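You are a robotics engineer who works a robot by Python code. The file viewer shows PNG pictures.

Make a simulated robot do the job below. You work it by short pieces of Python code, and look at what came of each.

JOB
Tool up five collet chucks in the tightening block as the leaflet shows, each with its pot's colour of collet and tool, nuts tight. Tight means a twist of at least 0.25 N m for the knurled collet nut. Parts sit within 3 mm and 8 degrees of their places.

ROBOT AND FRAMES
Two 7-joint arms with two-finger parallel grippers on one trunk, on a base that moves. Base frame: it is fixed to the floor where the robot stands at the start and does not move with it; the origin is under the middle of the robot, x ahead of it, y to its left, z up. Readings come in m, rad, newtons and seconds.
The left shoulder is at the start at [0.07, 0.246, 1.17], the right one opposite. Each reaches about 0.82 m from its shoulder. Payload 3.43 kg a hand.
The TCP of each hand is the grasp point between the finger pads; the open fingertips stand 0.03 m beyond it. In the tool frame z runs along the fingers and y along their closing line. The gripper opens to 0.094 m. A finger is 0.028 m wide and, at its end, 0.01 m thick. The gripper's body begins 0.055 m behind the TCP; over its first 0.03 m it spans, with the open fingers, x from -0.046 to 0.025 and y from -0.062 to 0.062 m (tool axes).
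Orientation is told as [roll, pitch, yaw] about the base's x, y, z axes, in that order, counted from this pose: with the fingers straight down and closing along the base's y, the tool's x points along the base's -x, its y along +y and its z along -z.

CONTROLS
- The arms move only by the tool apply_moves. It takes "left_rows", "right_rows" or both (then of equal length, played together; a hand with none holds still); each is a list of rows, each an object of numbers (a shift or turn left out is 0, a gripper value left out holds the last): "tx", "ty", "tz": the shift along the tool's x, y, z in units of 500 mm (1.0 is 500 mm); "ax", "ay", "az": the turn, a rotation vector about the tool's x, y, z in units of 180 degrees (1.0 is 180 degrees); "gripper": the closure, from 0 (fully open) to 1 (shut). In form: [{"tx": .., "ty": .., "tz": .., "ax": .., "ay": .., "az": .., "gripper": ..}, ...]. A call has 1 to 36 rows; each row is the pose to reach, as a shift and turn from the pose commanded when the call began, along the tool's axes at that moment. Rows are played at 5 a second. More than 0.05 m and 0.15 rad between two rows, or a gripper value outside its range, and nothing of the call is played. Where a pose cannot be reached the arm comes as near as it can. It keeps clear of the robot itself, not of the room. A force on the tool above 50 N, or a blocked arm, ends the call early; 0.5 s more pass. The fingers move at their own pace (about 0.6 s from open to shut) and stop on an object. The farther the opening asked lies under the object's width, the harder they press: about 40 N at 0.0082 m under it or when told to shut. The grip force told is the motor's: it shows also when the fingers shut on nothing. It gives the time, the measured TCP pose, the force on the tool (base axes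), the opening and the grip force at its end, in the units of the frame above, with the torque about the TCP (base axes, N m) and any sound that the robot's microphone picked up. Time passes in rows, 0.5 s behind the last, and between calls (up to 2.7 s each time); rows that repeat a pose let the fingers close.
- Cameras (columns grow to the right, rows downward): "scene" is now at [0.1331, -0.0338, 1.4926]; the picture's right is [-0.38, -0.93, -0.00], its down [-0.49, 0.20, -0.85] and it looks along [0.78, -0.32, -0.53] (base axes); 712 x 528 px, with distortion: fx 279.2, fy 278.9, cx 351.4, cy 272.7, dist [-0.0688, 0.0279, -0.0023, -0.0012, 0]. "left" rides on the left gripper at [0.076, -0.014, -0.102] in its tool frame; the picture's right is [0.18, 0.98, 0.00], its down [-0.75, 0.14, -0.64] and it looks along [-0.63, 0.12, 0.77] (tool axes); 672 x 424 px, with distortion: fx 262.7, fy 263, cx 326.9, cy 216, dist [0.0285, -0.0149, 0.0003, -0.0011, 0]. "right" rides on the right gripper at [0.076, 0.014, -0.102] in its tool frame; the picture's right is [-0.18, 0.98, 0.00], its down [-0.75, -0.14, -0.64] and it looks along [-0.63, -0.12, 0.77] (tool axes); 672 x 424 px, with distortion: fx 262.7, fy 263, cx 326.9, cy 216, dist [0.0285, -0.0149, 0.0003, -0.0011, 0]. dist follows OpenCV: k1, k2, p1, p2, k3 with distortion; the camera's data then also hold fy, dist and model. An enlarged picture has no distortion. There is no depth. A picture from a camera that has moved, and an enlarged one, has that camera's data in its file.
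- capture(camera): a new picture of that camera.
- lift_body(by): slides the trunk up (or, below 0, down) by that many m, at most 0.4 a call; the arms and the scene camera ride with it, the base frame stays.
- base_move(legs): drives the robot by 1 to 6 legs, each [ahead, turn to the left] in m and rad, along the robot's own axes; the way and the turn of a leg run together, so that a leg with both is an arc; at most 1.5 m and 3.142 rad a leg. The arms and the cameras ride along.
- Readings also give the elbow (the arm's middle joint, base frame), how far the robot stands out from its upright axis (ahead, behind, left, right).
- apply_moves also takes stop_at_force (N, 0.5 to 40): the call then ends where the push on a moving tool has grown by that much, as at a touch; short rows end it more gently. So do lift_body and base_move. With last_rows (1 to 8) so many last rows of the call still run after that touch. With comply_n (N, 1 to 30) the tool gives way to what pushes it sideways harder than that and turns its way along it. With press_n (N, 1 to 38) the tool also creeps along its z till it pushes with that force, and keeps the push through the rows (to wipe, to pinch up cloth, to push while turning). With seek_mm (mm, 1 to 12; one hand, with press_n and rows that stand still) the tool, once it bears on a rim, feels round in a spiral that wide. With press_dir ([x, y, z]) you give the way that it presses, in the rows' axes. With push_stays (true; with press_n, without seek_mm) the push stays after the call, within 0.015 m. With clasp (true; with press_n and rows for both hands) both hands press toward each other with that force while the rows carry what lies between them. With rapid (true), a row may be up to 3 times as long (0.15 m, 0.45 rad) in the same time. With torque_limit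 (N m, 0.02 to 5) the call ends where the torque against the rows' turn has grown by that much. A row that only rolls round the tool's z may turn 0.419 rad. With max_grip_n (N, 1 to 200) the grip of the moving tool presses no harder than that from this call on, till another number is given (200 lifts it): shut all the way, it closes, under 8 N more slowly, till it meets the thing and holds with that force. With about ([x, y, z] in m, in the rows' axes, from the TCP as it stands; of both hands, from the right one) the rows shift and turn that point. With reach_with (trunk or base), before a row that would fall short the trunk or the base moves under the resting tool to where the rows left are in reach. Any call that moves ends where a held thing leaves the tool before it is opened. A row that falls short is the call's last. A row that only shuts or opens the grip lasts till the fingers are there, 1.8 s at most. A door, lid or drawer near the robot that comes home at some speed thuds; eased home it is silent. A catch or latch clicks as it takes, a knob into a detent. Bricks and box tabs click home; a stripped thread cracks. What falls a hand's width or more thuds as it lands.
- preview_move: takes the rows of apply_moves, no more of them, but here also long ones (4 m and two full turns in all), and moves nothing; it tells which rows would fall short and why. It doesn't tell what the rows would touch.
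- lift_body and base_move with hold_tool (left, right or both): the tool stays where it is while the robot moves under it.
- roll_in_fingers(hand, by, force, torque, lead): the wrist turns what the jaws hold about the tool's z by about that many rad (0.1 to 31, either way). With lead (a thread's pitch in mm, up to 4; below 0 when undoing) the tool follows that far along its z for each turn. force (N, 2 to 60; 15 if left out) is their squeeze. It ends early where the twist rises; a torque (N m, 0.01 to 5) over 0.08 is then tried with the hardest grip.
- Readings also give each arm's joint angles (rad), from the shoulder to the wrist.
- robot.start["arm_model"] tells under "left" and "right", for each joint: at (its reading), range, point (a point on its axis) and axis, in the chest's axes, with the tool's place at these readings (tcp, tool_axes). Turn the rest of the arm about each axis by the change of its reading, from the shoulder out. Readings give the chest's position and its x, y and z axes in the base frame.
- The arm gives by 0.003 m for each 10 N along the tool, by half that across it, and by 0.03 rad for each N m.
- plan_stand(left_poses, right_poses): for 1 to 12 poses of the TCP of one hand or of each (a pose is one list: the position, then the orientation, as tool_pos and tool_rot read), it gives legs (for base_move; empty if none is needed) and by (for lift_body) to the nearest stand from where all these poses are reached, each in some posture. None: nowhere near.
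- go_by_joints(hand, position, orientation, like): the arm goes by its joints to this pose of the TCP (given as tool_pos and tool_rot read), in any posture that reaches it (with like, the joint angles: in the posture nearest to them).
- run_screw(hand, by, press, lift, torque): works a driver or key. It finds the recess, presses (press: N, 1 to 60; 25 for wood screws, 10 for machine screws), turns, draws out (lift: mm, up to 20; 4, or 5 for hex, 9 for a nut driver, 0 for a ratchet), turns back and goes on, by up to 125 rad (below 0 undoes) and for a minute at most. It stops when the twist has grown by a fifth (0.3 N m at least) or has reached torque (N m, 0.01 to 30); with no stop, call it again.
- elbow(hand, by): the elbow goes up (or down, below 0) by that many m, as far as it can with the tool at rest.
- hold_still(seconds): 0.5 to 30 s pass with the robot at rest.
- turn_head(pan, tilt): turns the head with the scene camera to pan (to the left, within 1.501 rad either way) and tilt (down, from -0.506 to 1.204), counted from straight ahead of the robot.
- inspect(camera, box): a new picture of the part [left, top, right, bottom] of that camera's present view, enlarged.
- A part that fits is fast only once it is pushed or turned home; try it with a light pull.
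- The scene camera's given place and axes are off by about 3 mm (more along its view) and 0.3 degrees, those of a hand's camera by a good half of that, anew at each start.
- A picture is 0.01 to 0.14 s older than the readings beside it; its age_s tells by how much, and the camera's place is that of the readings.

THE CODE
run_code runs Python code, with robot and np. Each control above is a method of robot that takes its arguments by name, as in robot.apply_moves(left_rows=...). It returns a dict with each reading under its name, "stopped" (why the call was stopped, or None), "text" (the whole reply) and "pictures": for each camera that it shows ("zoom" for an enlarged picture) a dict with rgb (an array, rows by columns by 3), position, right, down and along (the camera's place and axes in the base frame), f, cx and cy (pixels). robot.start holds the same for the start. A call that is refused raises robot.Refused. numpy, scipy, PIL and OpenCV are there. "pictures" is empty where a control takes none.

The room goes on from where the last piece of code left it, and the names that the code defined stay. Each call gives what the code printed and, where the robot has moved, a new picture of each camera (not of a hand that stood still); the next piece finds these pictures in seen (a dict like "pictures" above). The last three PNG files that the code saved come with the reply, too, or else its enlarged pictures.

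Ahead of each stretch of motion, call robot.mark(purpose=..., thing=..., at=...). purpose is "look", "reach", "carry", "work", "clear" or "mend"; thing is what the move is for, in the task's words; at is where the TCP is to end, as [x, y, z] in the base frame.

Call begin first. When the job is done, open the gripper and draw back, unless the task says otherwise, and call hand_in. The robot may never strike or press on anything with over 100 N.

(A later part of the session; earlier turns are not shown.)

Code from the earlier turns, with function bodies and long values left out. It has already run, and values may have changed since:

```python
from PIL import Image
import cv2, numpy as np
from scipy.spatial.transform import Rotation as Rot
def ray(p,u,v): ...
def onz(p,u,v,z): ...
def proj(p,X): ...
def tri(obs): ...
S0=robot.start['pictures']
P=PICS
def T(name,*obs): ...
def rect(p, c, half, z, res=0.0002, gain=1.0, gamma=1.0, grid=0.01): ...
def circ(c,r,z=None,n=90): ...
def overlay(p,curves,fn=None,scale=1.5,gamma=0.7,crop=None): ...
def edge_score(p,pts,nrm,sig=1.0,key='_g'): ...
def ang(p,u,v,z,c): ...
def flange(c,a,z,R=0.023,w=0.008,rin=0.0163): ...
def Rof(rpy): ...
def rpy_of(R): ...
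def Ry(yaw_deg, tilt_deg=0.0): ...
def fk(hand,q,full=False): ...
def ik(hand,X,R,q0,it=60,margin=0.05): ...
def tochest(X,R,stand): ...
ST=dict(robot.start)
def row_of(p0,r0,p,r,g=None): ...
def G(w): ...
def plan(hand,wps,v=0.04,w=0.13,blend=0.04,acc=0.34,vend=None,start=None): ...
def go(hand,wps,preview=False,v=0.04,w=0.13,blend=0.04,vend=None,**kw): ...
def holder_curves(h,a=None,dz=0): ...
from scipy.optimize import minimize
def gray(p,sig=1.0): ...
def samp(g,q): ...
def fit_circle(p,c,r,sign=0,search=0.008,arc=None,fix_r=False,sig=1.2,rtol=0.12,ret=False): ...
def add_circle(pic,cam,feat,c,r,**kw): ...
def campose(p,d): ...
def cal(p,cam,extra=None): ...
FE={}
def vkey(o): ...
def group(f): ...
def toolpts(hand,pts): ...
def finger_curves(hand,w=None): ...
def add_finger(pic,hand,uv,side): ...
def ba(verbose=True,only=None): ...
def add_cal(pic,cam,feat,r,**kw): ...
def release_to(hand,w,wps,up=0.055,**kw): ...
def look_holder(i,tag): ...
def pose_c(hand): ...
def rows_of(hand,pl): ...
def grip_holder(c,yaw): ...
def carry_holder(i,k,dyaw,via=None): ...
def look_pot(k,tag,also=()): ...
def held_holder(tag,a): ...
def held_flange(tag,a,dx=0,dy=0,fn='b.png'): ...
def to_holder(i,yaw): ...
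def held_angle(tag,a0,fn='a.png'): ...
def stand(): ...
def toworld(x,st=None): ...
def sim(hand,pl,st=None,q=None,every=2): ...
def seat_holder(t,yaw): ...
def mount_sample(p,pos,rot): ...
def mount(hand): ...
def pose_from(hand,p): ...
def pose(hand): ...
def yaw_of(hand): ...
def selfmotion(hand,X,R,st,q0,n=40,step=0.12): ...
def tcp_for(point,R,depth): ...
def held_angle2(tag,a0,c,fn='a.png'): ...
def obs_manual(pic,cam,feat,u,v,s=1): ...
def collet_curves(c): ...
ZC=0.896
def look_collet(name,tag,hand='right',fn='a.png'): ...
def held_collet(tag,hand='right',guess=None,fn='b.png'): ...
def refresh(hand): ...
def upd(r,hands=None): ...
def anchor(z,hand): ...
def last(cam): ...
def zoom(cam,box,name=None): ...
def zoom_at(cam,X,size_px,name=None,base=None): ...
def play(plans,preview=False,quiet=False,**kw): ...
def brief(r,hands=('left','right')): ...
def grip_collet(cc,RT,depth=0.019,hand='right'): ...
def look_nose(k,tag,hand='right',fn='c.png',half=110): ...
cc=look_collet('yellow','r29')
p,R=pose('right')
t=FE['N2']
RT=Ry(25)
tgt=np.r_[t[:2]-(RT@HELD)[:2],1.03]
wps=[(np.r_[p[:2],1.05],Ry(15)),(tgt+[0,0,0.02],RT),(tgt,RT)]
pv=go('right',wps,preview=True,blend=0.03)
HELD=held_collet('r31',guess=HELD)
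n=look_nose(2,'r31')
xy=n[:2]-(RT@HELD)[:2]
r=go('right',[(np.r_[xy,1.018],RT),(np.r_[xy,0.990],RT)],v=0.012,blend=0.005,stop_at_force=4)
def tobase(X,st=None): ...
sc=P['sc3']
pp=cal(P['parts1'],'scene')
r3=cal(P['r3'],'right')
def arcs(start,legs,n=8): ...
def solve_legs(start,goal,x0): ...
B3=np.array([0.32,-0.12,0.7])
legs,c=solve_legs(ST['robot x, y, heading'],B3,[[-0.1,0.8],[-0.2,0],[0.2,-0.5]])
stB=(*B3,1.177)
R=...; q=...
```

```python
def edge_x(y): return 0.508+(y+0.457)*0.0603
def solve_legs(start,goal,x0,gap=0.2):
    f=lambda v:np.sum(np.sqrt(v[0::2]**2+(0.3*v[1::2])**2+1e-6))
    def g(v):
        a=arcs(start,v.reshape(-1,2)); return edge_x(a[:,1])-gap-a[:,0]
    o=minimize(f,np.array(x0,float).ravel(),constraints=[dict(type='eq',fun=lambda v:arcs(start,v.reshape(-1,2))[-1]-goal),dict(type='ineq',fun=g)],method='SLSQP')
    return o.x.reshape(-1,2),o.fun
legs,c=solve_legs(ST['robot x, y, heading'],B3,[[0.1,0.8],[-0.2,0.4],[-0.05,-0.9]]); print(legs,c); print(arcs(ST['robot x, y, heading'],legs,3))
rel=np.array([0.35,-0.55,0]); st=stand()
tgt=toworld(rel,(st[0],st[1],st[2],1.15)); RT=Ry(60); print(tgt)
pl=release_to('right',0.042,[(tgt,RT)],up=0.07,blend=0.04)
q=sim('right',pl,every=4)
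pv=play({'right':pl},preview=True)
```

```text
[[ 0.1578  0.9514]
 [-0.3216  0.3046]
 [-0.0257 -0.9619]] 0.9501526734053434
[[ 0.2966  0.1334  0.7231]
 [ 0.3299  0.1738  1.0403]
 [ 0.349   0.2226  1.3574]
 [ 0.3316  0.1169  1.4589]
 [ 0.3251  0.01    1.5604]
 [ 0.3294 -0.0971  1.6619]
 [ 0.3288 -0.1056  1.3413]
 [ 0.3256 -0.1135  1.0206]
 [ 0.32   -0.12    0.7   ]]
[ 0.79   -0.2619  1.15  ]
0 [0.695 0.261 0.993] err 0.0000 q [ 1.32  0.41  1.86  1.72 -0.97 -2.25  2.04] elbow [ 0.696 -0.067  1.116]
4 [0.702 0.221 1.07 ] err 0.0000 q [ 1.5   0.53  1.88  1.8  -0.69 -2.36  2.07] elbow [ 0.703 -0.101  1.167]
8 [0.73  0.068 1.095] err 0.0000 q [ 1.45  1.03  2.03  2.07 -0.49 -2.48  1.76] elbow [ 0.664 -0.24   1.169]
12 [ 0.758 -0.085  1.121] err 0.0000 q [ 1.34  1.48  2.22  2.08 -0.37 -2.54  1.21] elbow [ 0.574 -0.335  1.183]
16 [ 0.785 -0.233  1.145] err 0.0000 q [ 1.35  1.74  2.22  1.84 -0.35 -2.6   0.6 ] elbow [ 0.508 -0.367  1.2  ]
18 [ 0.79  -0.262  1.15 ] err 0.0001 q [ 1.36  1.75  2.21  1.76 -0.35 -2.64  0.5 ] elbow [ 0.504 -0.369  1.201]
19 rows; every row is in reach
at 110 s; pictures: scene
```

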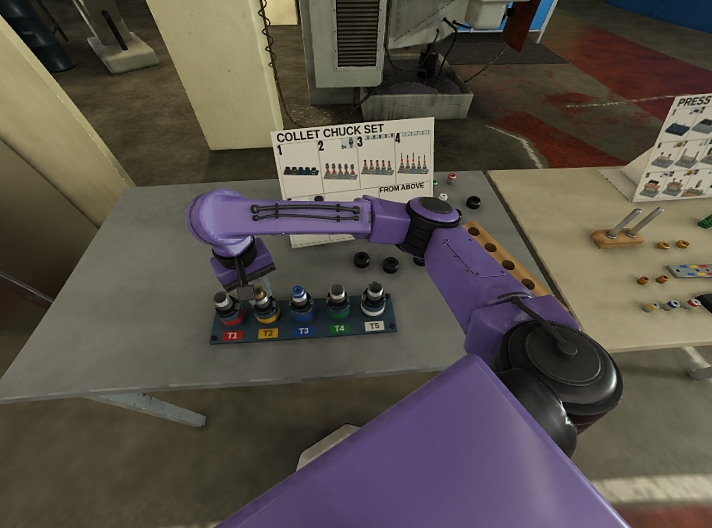

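```python
def solve_legs(start,goal,x0,gap=0.2,hmax=1.35,hmin=-9):
    f=lambda v:np.sum(np.sqrt(v[0::2]**2+(0.3*v[1::2])**2+1e-6))
    def g(v):
        a=arcs(start,v.reshape(-1,2)); return np.r_[edge_x(a[:,1])-gap-a[:,0],hmax-a[:,2],a[:,2]-hmin]
    o=minimize(f,np.array(x0,float).ravel(),constraints=[dict(type='eq',fun=lambda v:arcs(start,v.reshape(-1,2))[-1]-goal),dict(type='ineq',fun=g)],method='SLSQP')
    return o.x.reshape(-1,2),o.fun
legs,c=solve_legs(ST['robot x, y, heading'],B3,[[0.1,0.8],[-0.35,0.],[0.1,-0.5]],hmax=1.4); print(legs,c); A=arcs(ST['robot x, y, heading'],legs,3); print(A)
assert np.allclose(A[-1],B3,atol=0.003)
robot.mark(purpose='clear',thing='yellow collet',at=list(tgt))
r=play({'right':pl})
z=zoom_at('scene',FE['N2'],90,'s32')
```

```text
[[ 0.1631  0.994 ]
 [-0.4312 -0.    ]
 [ 0.0902 -0.7   ]] 0.9996930660598343
[[ 0.2979  0.1347  0.7373]
 [ 0.3315  0.1772  1.0687]
 [ 0.3493  0.2283  1.4   ]
 [ 0.3249  0.0866  1.4   ]
 [ 0.3005 -0.055   1.4   ]
 [ 0.276  -0.1967  1.4   ]
 [ 0.2845 -0.1679  1.1667]
 [ 0.2995 -0.1419  0.9333]
 [ 0.32   -0.12    0.7   ]]
t 113.9 stopped: None
right [ 0.7909 -0.2631  1.1507] (cam,tool dev [[-0.3, -0.2, 0.1], [0.5, -0.1, 0.1]] ) rot [ 0.18 -0.27 60.11] F [0.9, 0.9, 0.1] T [0.03, -0.02, 0.0] w 0.042 g 0.2 q [ 1.56  1.74  2.04  1.77 -0.32 -2.7   0.55] elb [ 0.5  -0.37  1.19]
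at 114 s; pictures: scene, right, 228_zoom.png
```

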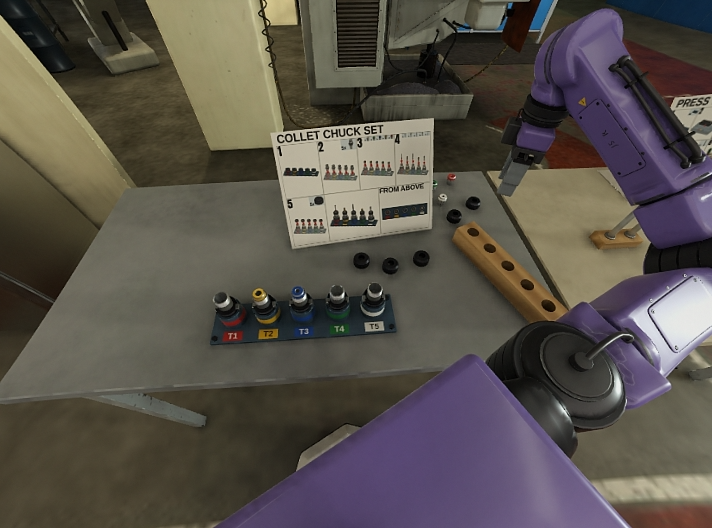

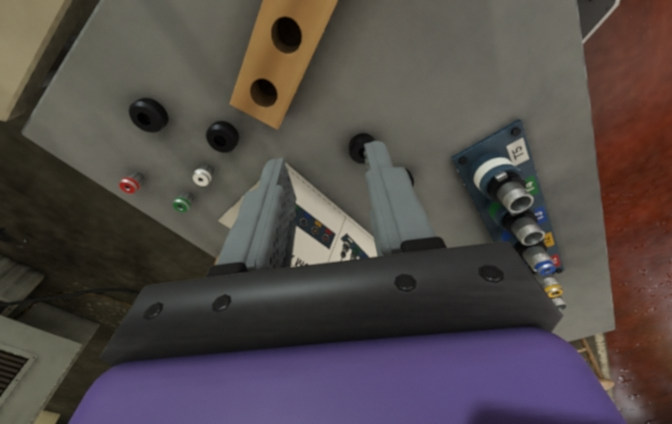

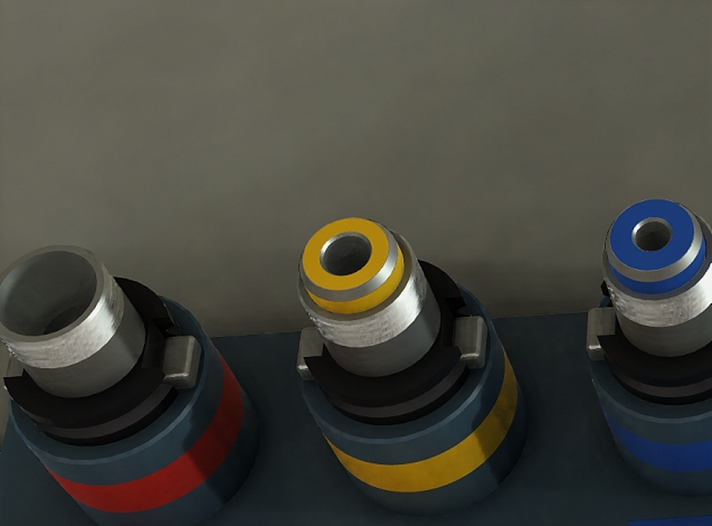

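```python
robot.mark(purpose='reach',thing='white collet',at=[0.942,-0.315,1.15])
r=upd(robot.base_move(legs=[[0.15,0.994]])); brief(r); print(r['robot x, y, heading'])
```

```text
t 117.2 stopped: None
left [-0.0635  0.6876  1.1901] (cam,tool dev [[0.0, 0.3, 0.0], [-0.0, -0.3, -0.0]] ) rot [ 0.04  0.01 81.18] F [0.0, -0.9, -0.5] T [-0.02, -0.04, -0.01] w 0.0941 g 0.0 q [ 2.91  1.44  0.71  1.75 -0.19 -2.7   1.44] elb [-0.17  0.41  1.23]
right [0.9384 0.4794 1.1506] (cam,tool dev [[-0.2, 0.2, 0.2], [0.2, -0.2, -0.2]] ) rot [  0.13  -0.11 117.71] F [0.5, -0.2, 0.1] T [0.01, -0.01, -0.01] w 0.042 g 0.2 q [ 1.56  1.74  2.04  1.76 -0.32 -2.71  0.56] elb [0.88 0.18 1.19]
[0.3432, 0.2213, 1.418]
at 117 s; pictures: scene, right, left
```

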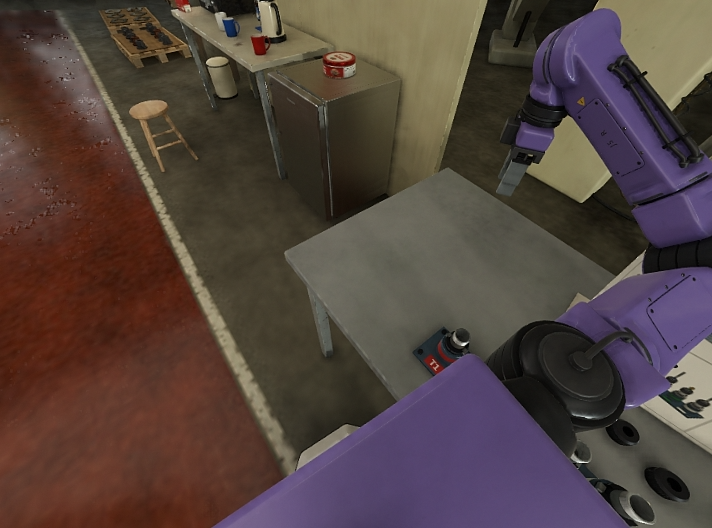

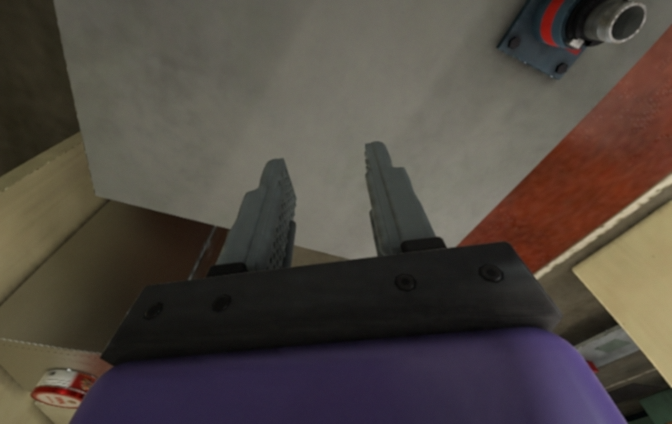

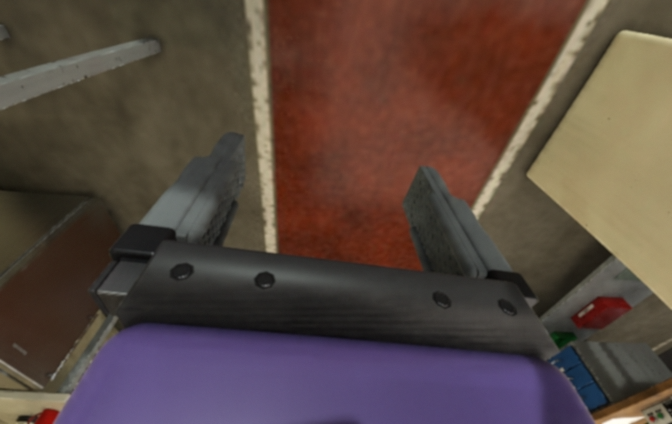

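```python
lp=seen['left']; print([onz(lp,u,v,0.86) for u,v in [(528,176),(622,32),(671,40),(671,300)]])
robot.mark(purpose='look',thing='tools',at=list(pose('right')[0]))
r=upd(robot.turn_head(pan=1.5,tilt=0.5))
```

```text
[array([-0.4501,  0.8629,  0.86  ]), array([-0.4629,  0.6362,  0.86  ]), array([-0.542 ,  0.6396,  0.86  ]), array([-1.0961,  1.2638,  0.86  ])]
at 120 s; pictures: scene
```

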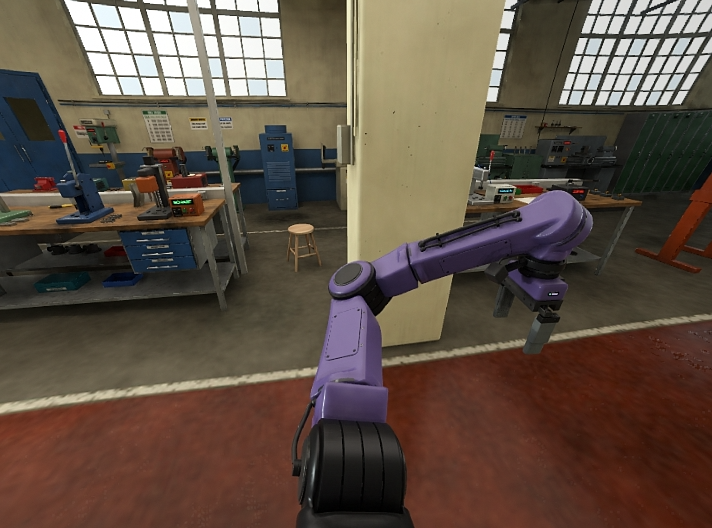

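```python
P['room1']=seen['scene']
r=upd(robot.turn_head(pan=-0.7,tilt=0.9))
legs,c=solve_legs(ST['robot x, y, heading'],B3,[[-0.42,0.],[0.09,-0.7]],hmax=1.45); print(legs,c); A=arcs(ST['robot x, y, heading'],legs,3); print(A)
assert np.allclose(A[-1],B3,atol=0.003)
robot.mark(purpose='reach',thing='white collet',at=[0.942,-0.315,1.15])
r=upd(robot.base_move(legs=np.round(legs,4).tolist())); brief(r); print(r['robot x, y, heading'])
```

```text
[[-0.4041  0.032 ]
 [ 0.0687 -0.75  ]] 0.6394338895970437
[[ 0.3234  0.0881  1.4287]
 [ 0.305  -0.0454  1.4393]
 [ 0.2881 -0.179   1.45  ]
 [ 0.2937 -0.1568  1.2   ]
 [ 0.3045 -0.1368  0.95  ]
 [ 0.32   -0.12    0.7   ]]
t 127.0 stopped: None
left [0.319  0.4954 1.1894] (cam,tool dev [[0.2, -0.2, 0.2], [-0.2, 0.2, -0.2]] ) rot [-0.    0.02 40.18] F [0.6, 0.6, 0.1] T [0.03, 0.0, 0.02] w 0.0941 g 0.0 q [ 2.91  1.44  0.71  1.76 -0.19 -2.7   1.45] elb [0.06 0.35 1.23]
right [ 0.9403 -0.3185  1.1508] (cam,tool dev [[-0.3, -0.4, -0.1], [0.3, 0.4, 0.1]] ) rot [ 0.17 -0.07 76.8 ] F [0.6, 0.1, 0.0] T [-0.02, -0.01, 0.01] w 0.042 g 0.1 q [ 1.56  1.74  2.04  1.76 -0.32 -2.71  0.56] elb [ 0.7 -0.5  1.2]
[0.3134, -0.1229, 0.698]
at 127 s; pictures: scene, right, left
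```

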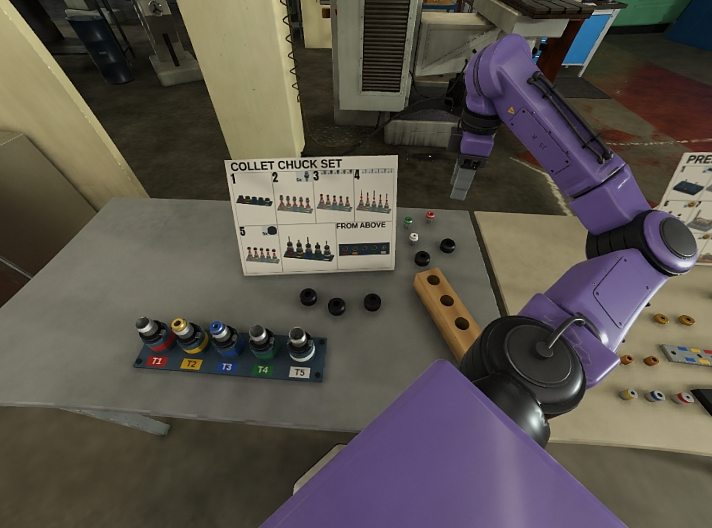

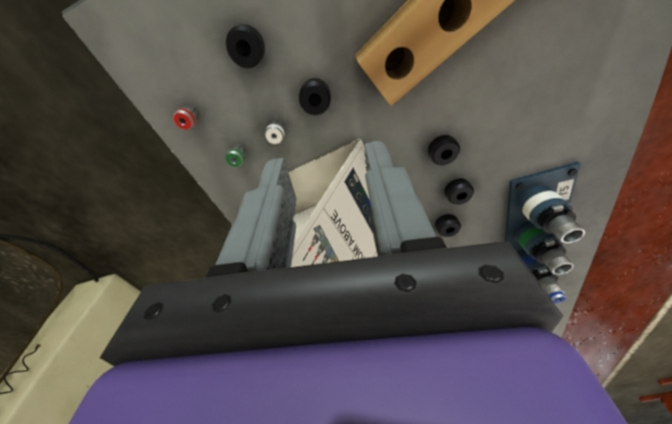

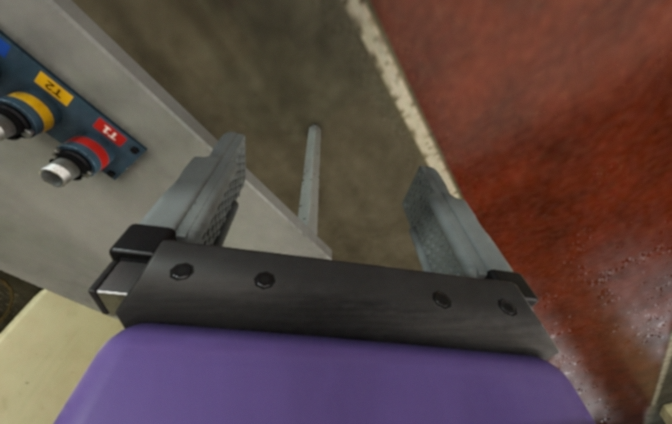

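```python
P['r33']=last('right'); P['s33']=last('scene')
z=zoom_at('scene',(FE['white']+FE['red'])/2,70,'s33c',P['s33'])
for k in('white','green','red'):
    zoom_at('right',FE[k],112,'r33'+k,P['r33']); c1,_=add_cal('r33'+k,'right',k,0.0112,search=0.006,rtol=0.06)
    c2,_=add_cal('s33c','scene',k,0.0112,search=0.006,rtol=0.06); FE[k]=c1
overlay(cal(z,'scene'),sum([collet_curves(FE[k]) for k in('white','green','red')],[]),'a.png')
z=zoom('right',[215,130,400,270])
RT=Ry(88,10); g=np.r_[FE['white'][:2],ZC-0.019]-RT[:,2]*0.03
wps=[(g+[0,-0.01,0.12],RT),(g+[0,0,0.04],RT)]
pl=plan('right',wps,blend=0.05); q=sim('right',pl+plan('right',[(g,RT)],start=pl[-1][:2]),every=3)
pv=play({'right':pl+plan('right',[(g,RT)],start=pl[-1][:2])},preview=True)
```

```text
r33white white [ 1.0386 -0.2807  0.896 ] d [ 0.5 -1.5] r 11.4 2.06
s33c white [ 1.0391 -0.2808  0.896 ] d [ 1.  -1.6] r 11.35 1.93
r33green green [ 1.1128 -0.2727  0.896 ] d [-3.3 -0.7] r 11.2 1.84
s33c green [ 1.1135 -0.2728  0.896 ] d [-2.5 -0.8] r 11.26 2.03
r33red red [ 1.1403 -0.3478  0.896 ] d [-3.5 -0.4] r 11.2 1.97
s33c red [ 1.1412 -0.3481  0.896 ] d [-2.6 -0.7] r 11.28 2.16
0 [ 0.945 -0.317  1.145] err 0.0000 q [ 1.58  1.73  1.99  1.75 -0.37 -2.65  0.5 ] elbow [ 0.701 -0.501  1.193]
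3 [ 1.002 -0.304  1.073] err 0.0000 q [ 1.66  1.67  1.71  1.58 -0.74 -2.15 -0.08] elbow [ 0.717 -0.488  1.186]
6 [ 1.038 -0.289  0.973] err 0.0000 q [ 1.55  1.58  1.53  1.43 -0.9  -1.7  -0.49] elbow [ 0.736 -0.47   1.18 ]
9 [ 1.038 -0.286  0.941] err 0.0000 q [ 1.51  1.56  1.49  1.41 -0.93 -1.59 -0.54] elbow [ 0.74  -0.467  1.177]
12 [ 1.038 -0.286  0.907] err 0.0000 q [ 1.46  1.54  1.44  1.39 -0.95 -1.46 -0.61] elbow [ 0.744 -0.462  1.173]
13 rows; every row is in reach
at 127 s; pictures: scene, a.png
```

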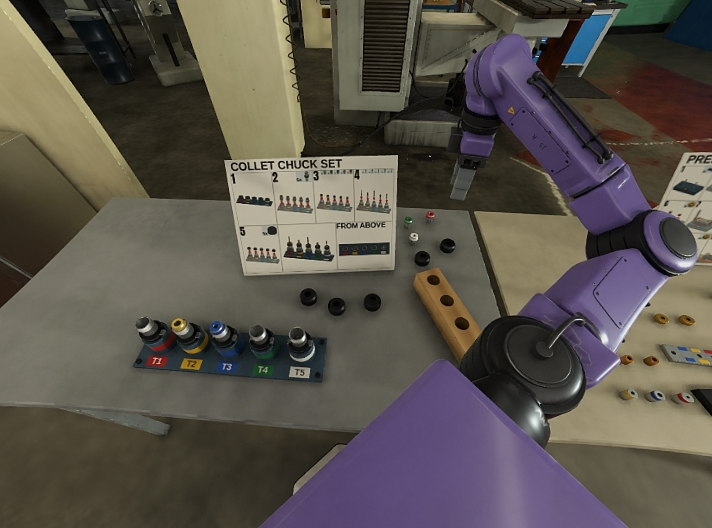

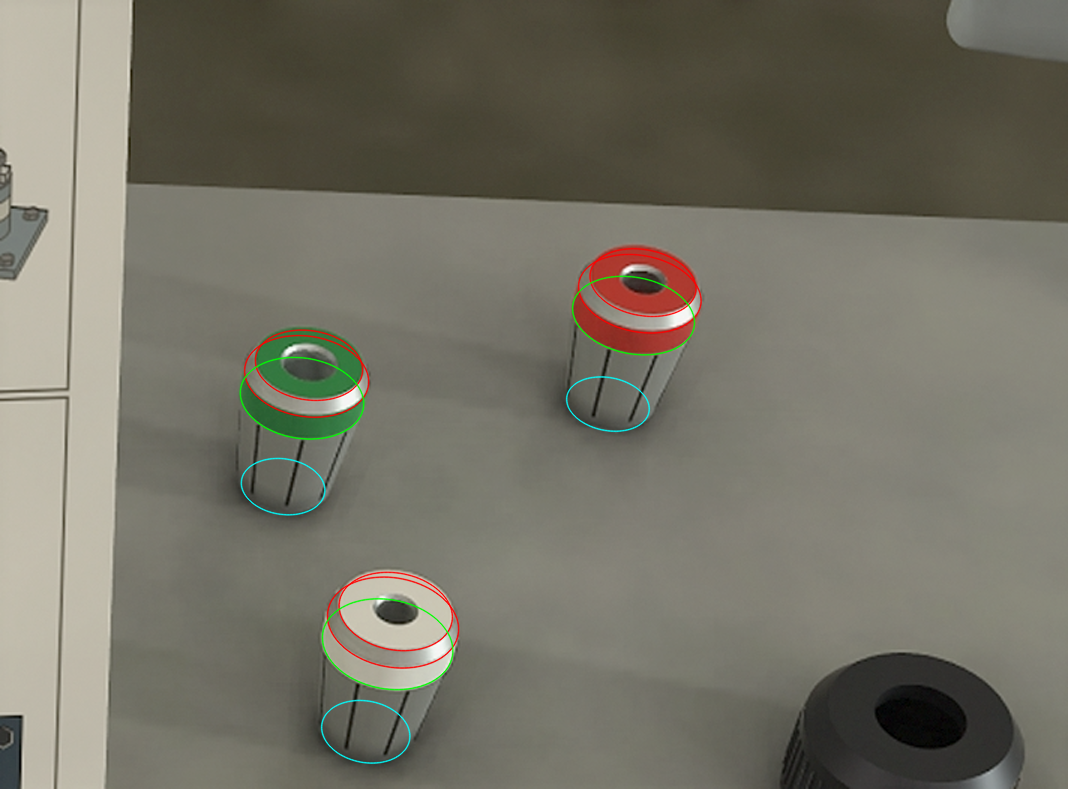

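```python
robot.mark(purpose='reach',thing='white collet',at=list(g))
r=play({'right':pl})
cc=look_collet('white','r34')
z=zoom('right',[100,130,500,300])
```

```text
t 129.2 stopped: None
right [ 1.0367 -0.2856  0.9465] (cam,tool dev [[-1.1, -0.0, 0.5], [-0.0, 0.2, -0.5]] ) rot [ 0.1  -9.91 87.85] F [1.1, -0.5, -0.6] T [0.0, 0.0, -0.04] w 0.042 g 0.1 q [ 1.55  1.57  1.46  1.43 -0.93 -1.61 -0.52] elb [ 0.74 -0.47  1.18]
r34white white [ 1.0374 -0.2813  0.896 ] d [-1.1 -0.6] r 11.35 1.78
at 129 s; pictures: scene, right, a.png
```

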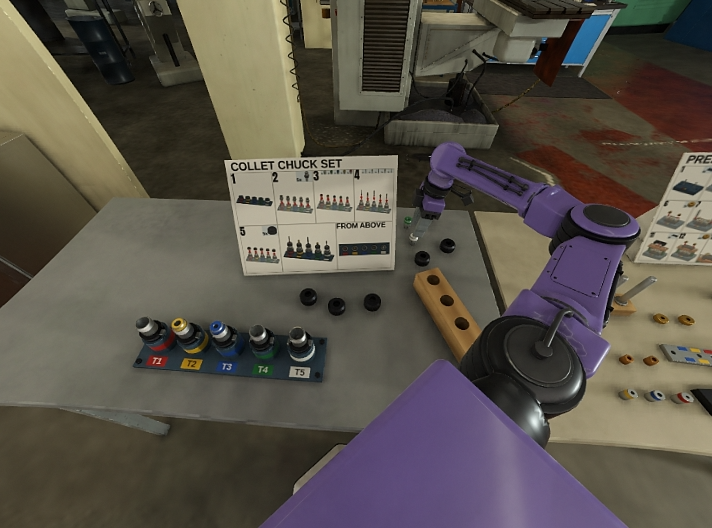

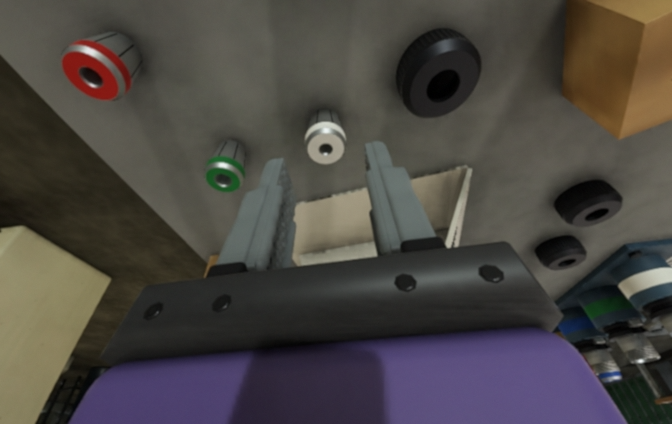

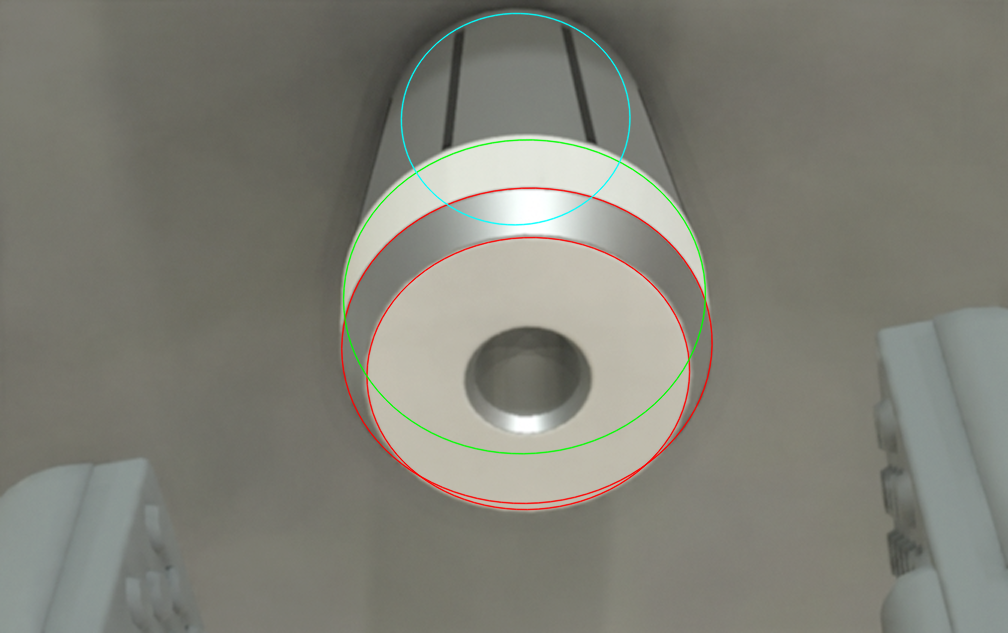

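```python
z=zoom('right',[170,215,282,285],'r34w'); 
print([onz(cal(P['r34'],'right'),u,v,0.862) for u,v in [(208,257),(218,254)]])
r=grip_collet(cc,RT)
p,R=pose('right'); HELD=held_collet('r35',guess=R.T@(np.r_[cc[:2],ZC]-p),fn='a.png')
assert 0.021<r['right_width']<0.028 and r['right_grasp_force']>10
t=FE['N5']; RT2=Ry(20,10); tgt=np.r_[t[:2]-(RT2@HELD)[:2],1.03]
wps=[(p+[0,-0.005,0.09],RT),([0.90,-0.28,1.05],Ry(70,10)),([0.78,-0.1,1.05],Ry(40,10)),(tgt+[0,0,0.02],RT2),(tgt,RT2)]
pl=plan('right',wps,blend=0.04); q=sim('right',pl,every=3)
pv=play({'right':pl+plan('right',[(tgt-[0,0,0.04],RT2)],start=pl[-1][:2])},preview=True)
Image.fromarray(P['r34w']['rgb']).save('b.png')
```

```text
[array([ 1.2124, -0.1414,  0.862 ]), array([ 1.1979, -0.1442,  0.862 ])]
t 131.9 stopped: None
right [ 1.0377 -0.2859  0.9062] (cam,tool dev [[-0.1, 0.5, 0.2], [0.6, 0.3, -0.7]] ) rot [-0.31 -9.93 87.93] F [0.5, -0.1, 0.4] T [0.02, 0.01, 0.03] w 0.0237 g 19.6 q [ 1.5   1.55  1.4   1.4  -0.96 -1.46 -0.61] elb [ 0.74 -0.46  1.17]
held [-0.0033 -0.0001  0.0109] 11.49 1.53
0 [ 1.038 -0.286  0.913] err 0.0001 q [ 1.51  1.55  1.4   1.4  -0.96 -1.48 -0.6 ] elbow [ 0.742 -0.464  1.174]
3 [ 1.022 -0.289  0.998] err 0.0000 q [ 1.63  1.64  1.52  1.52 -0.88 -1.78 -0.38] elbow [ 0.724 -0.482  1.181]
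6 [ 0.918 -0.279  1.042] err 0.0000 q [ 1.66  1.92  1.65  2.02 -0.84 -1.9   0.16] elbow [ 0.657 -0.527  1.178]
9 [ 0.844 -0.196  1.05 ] err 0.0000 q [ 1.59  1.85  1.75  2.33 -0.88 -1.87  0.8 ] elbow [ 0.674 -0.518  1.186]
12 [ 0.779 -0.102  1.05 ] err 0.0000 q [ 1.54  1.51  1.81  2.44 -0.91 -1.96  1.57] elbow [ 0.75  -0.455  1.187]
15 [ 0.704 -0.015  1.05 ] err 0.0000 q [ 1.62  1.03  1.72  2.41 -0.87 -2.09  2.33] elbow [ 0.812 -0.333  1.195]
18 [0.678 0.015 1.03 ] err 0.0001 q [ 1.62  0.86  1.65  2.36 -0.94 -2.07  2.54] elbow [ 0.819 -0.284  1.194]
23 rows; every row is in reach
at 132 s; pictures: scene, right, a.png, b.png
```

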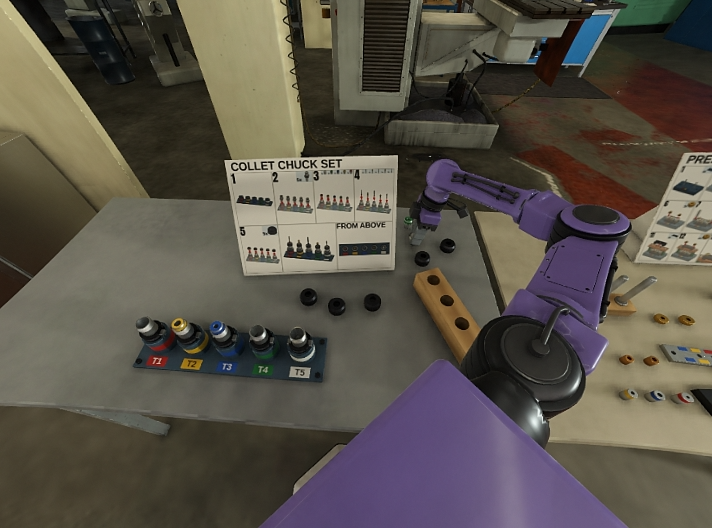

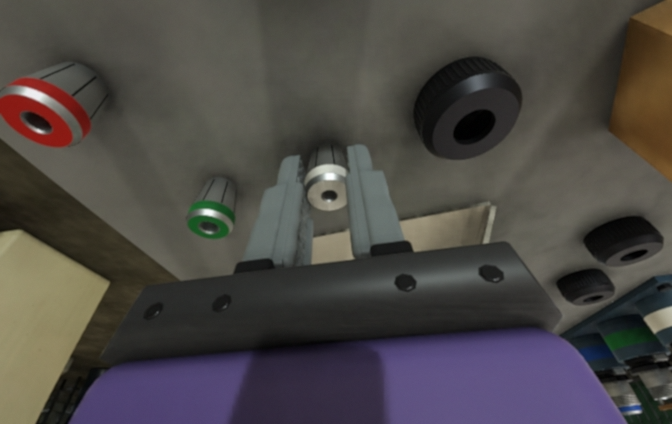

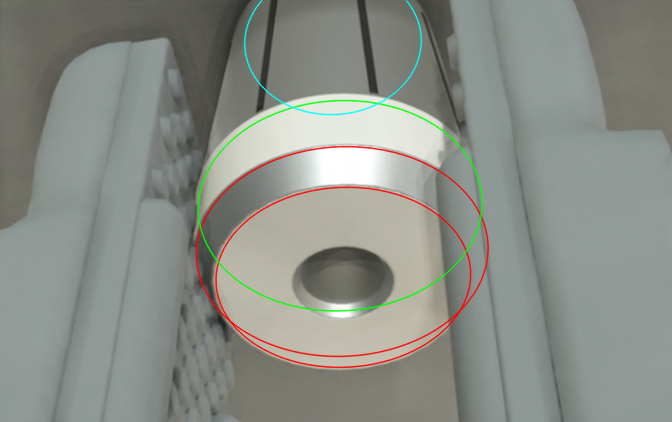

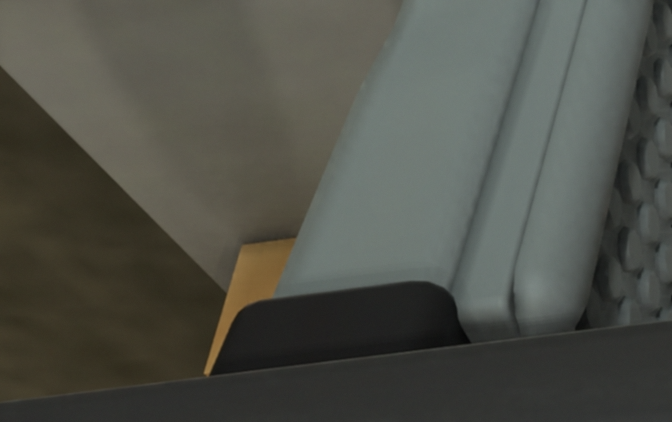

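```python
robot.mark(purpose='carry',thing='white collet',at=list(np.r_[tgt[:2],0.994]))
r=play({'right':pl})
HELD=held_collet('r36',guess=HELD)
n=look_nose(5,'r36')
```

```text
t 136.2 stopped: None
right [0.6787 0.0143 1.03  ] (cam,tool dev [[0.7, -0.0, 0.7], [-0.4, -0.0, -0.8]] ) rot [ 0.25 -9.92 20.16] F [-0.3, -0.5, -1.7] T [-0.01, -0.01, 0.02] w 0.0237 g 19.8 q [ 1.58  0.87  1.68  2.36 -0.94 -2.09  2.54] elb [ 0.82 -0.29  1.19]
held [-0.0035 -0.0002  0.0109] 11.43 1.41
N5 [0.6812 0.0158 0.9672] d [-1.3 -0.4] 1.5
at 136 s; pictures: scene, right, b.png, c.png
```

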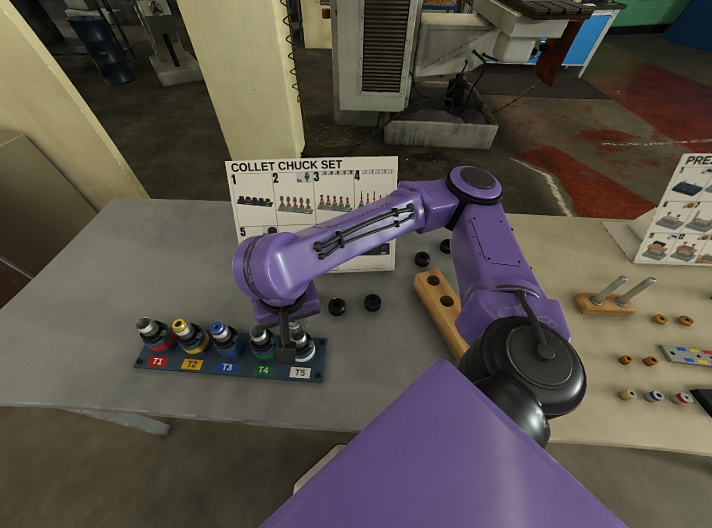

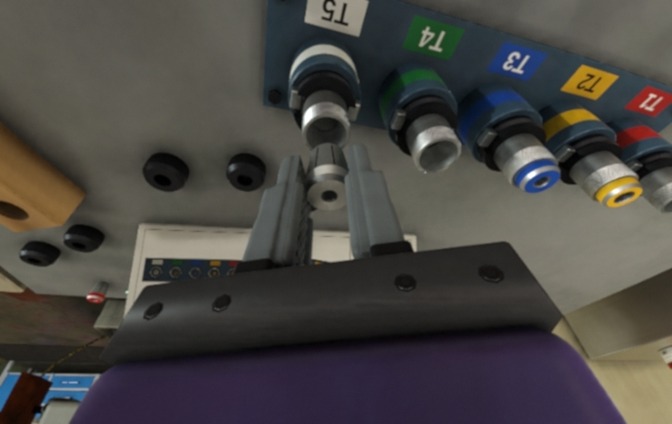

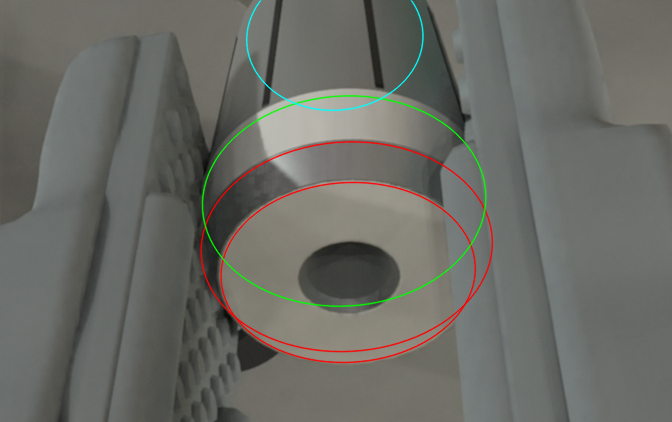

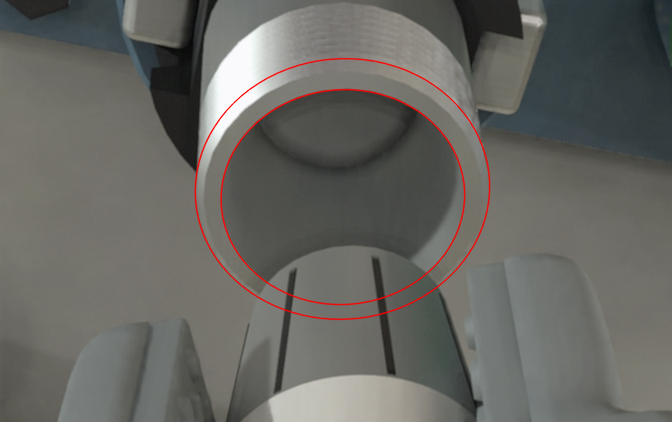

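```python
xy=n[:2]-(RT2@HELD)[:2]
r=go('right',[(np.r_[xy,1.018],RT2),(np.r_[xy,0.990],RT2)],v=0.012,blend=0.005,stop_at_force=4)
assert pose('right')[0][2]<0.999
RT=Ry(75,14); g=np.r_[FE['green'][:2],ZC-0.019]-RT[:,2]*0.03
via=np.array([1.09,-0.30,1.10])
pl=release_to('right',0.042,[([0.80,-0.12,1.06],Ry(40,11)),([0.92,-0.29,1.09],Ry(62,13)),(via,RT)],up=0.05,blend=0.05)
full=pl+plan('right',[(g+[0,0,0.06],RT),(g,RT)],start=pl[-1][:2])
q=sim('right',full,every=4)
pv=play({'right':full},preview=True); assert 'every row is in reach' in pv['text']
robot.mark(purpose='reach',thing='green collet',at=list(g))
r=play({'right':pl})
P['r37']=last('right')
z=zoom_at('right',[1.19,-0.02,0.92],200,'r37t',P['r37'])
z=zoom_at('scene',FE['N5'],70,'s37')
```

```text
t 138.8 stopped: stopped in row 7 (right hand): the force on the tool changed by as much as was asked; the commanded pose now lies on the row's line, as far along as the tool got
right [0.6761 0.0132 0.9939] (cam,tool dev [[-1.0, -0.6, 0.5], [1.0, 0.6, -0.5]] ) rot [ 0.24 -9.8  20.13] F [0.1, -0.1, 1.4] T [-0.02, -0.03, 0.03] w 0.0237 g 19.7 q [ 1.5   0.87  1.64  2.38 -1.08 -2.04  2.52] elb [ 0.82 -0.29  1.17]
0 [0.676 0.013 0.994] err 0.0000 q [ 1.5   0.87  1.64  2.37 -1.08 -2.03  2.52] elbow [ 0.819 -0.286  1.167]
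4 [ 0.716 -0.03   1.049] err 0.0000 q [ 1.57  1.11  1.78  2.43 -0.88 -2.1   2.25] elbow [ 0.806 -0.356  1.187]
8 [ 0.82  -0.148  1.065] err 0.0000 q [ 1.47  1.7   1.92  2.39 -0.88 -1.91  1.25] elbow [ 0.71  -0.494  1.192]
12 [ 0.914 -0.273  1.087] err 0.0000 q [ 1.56  1.93  1.85  2.04 -0.76 -1.94  0.41] elbow [ 0.653 -0.529  1.19 ]
16 [ 1.061 -0.298  1.098] err 0.0000 q [ 1.59  1.52  1.85  1.29 -0.77 -2.09 -0.06] elbow [ 0.747 -0.458  1.19 ]
20 [ 1.094 -0.296  1.073] err 0.0000 q [ 1.55  1.41  1.84  1.1  -0.82 -2.02 -0.23] elbow [ 0.767 -0.433  1.187]
24 [ 1.111 -0.28   0.933] err 0.0000 q [ 1.29  1.33  1.74  1.   -0.91 -1.56 -0.53] elbow [ 0.778 -0.414  1.158]
26 [ 1.111 -0.28   0.906] err 0.0001 q [ 1.24  1.31  1.72  0.97 -0.91 -1.48 -0.58] elbow [ 0.78  -0.41   1.151]
27 rows; every row is in reach
t 143.1 stopped: None
right [ 1.089  -0.3012  1.1012] (cam,tool dev [[-0.3, 0.1, 0.3], [0.0, -0.3, -0.0]] ) rot [ -0.05 -14.14  74.76] F [-0.7, 0.0, -1.3] T [0.0, -0.03, 0.02] w 0.0417 g 0.1 q [ 1.72  1.42  1.74  1.1  -0.77 -2.11 -0.17] elb [ 0.77 -0.43  1.19]
at 143 s; pictures: scene, right, 270_zoom.png, 272_zoom.png
```

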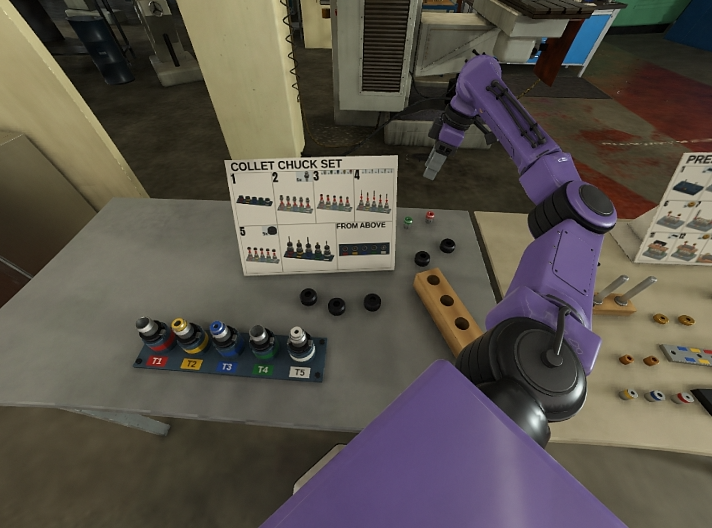

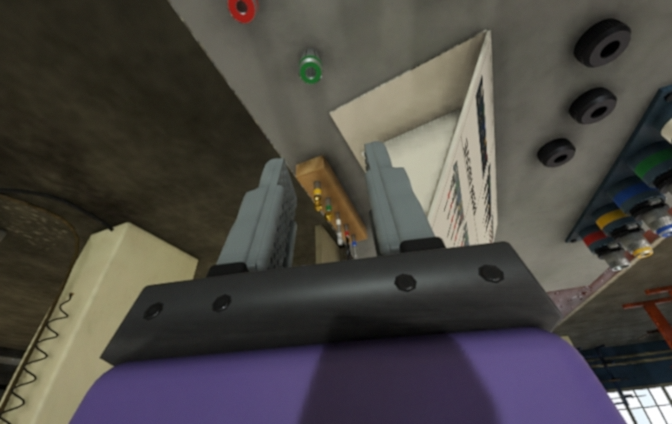

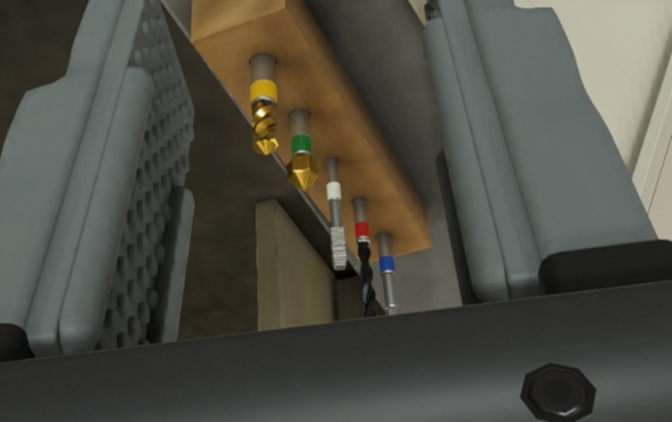

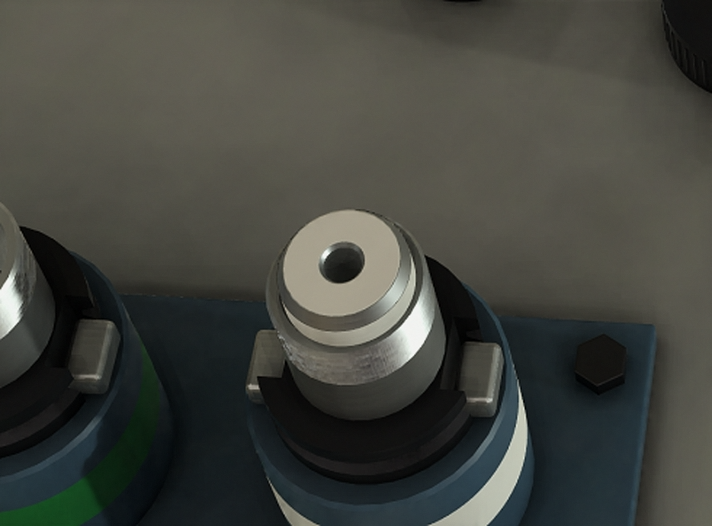

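```python
z=zoom('right',[280,140,392,270],'r37u'); zc=cal(z,'right')
print(z['rgb'].shape)
z2=zoom('right',[320,20,520,260],'r37l')
Image.fromarray(cv2.resize(z['rgb'],None,fx=2,fy=2,interpolation=cv2.INTER_CUBIC)).save('a.png')
Image.fromarray(cv2.resize(z2['rgb'],None,fx=2,fy=2,interpolation=cv2.INTER_CUBIC)).save('b.png')
```

```text
(422, 672, 3)
at 143 s; pictures: a.png, b.png
```

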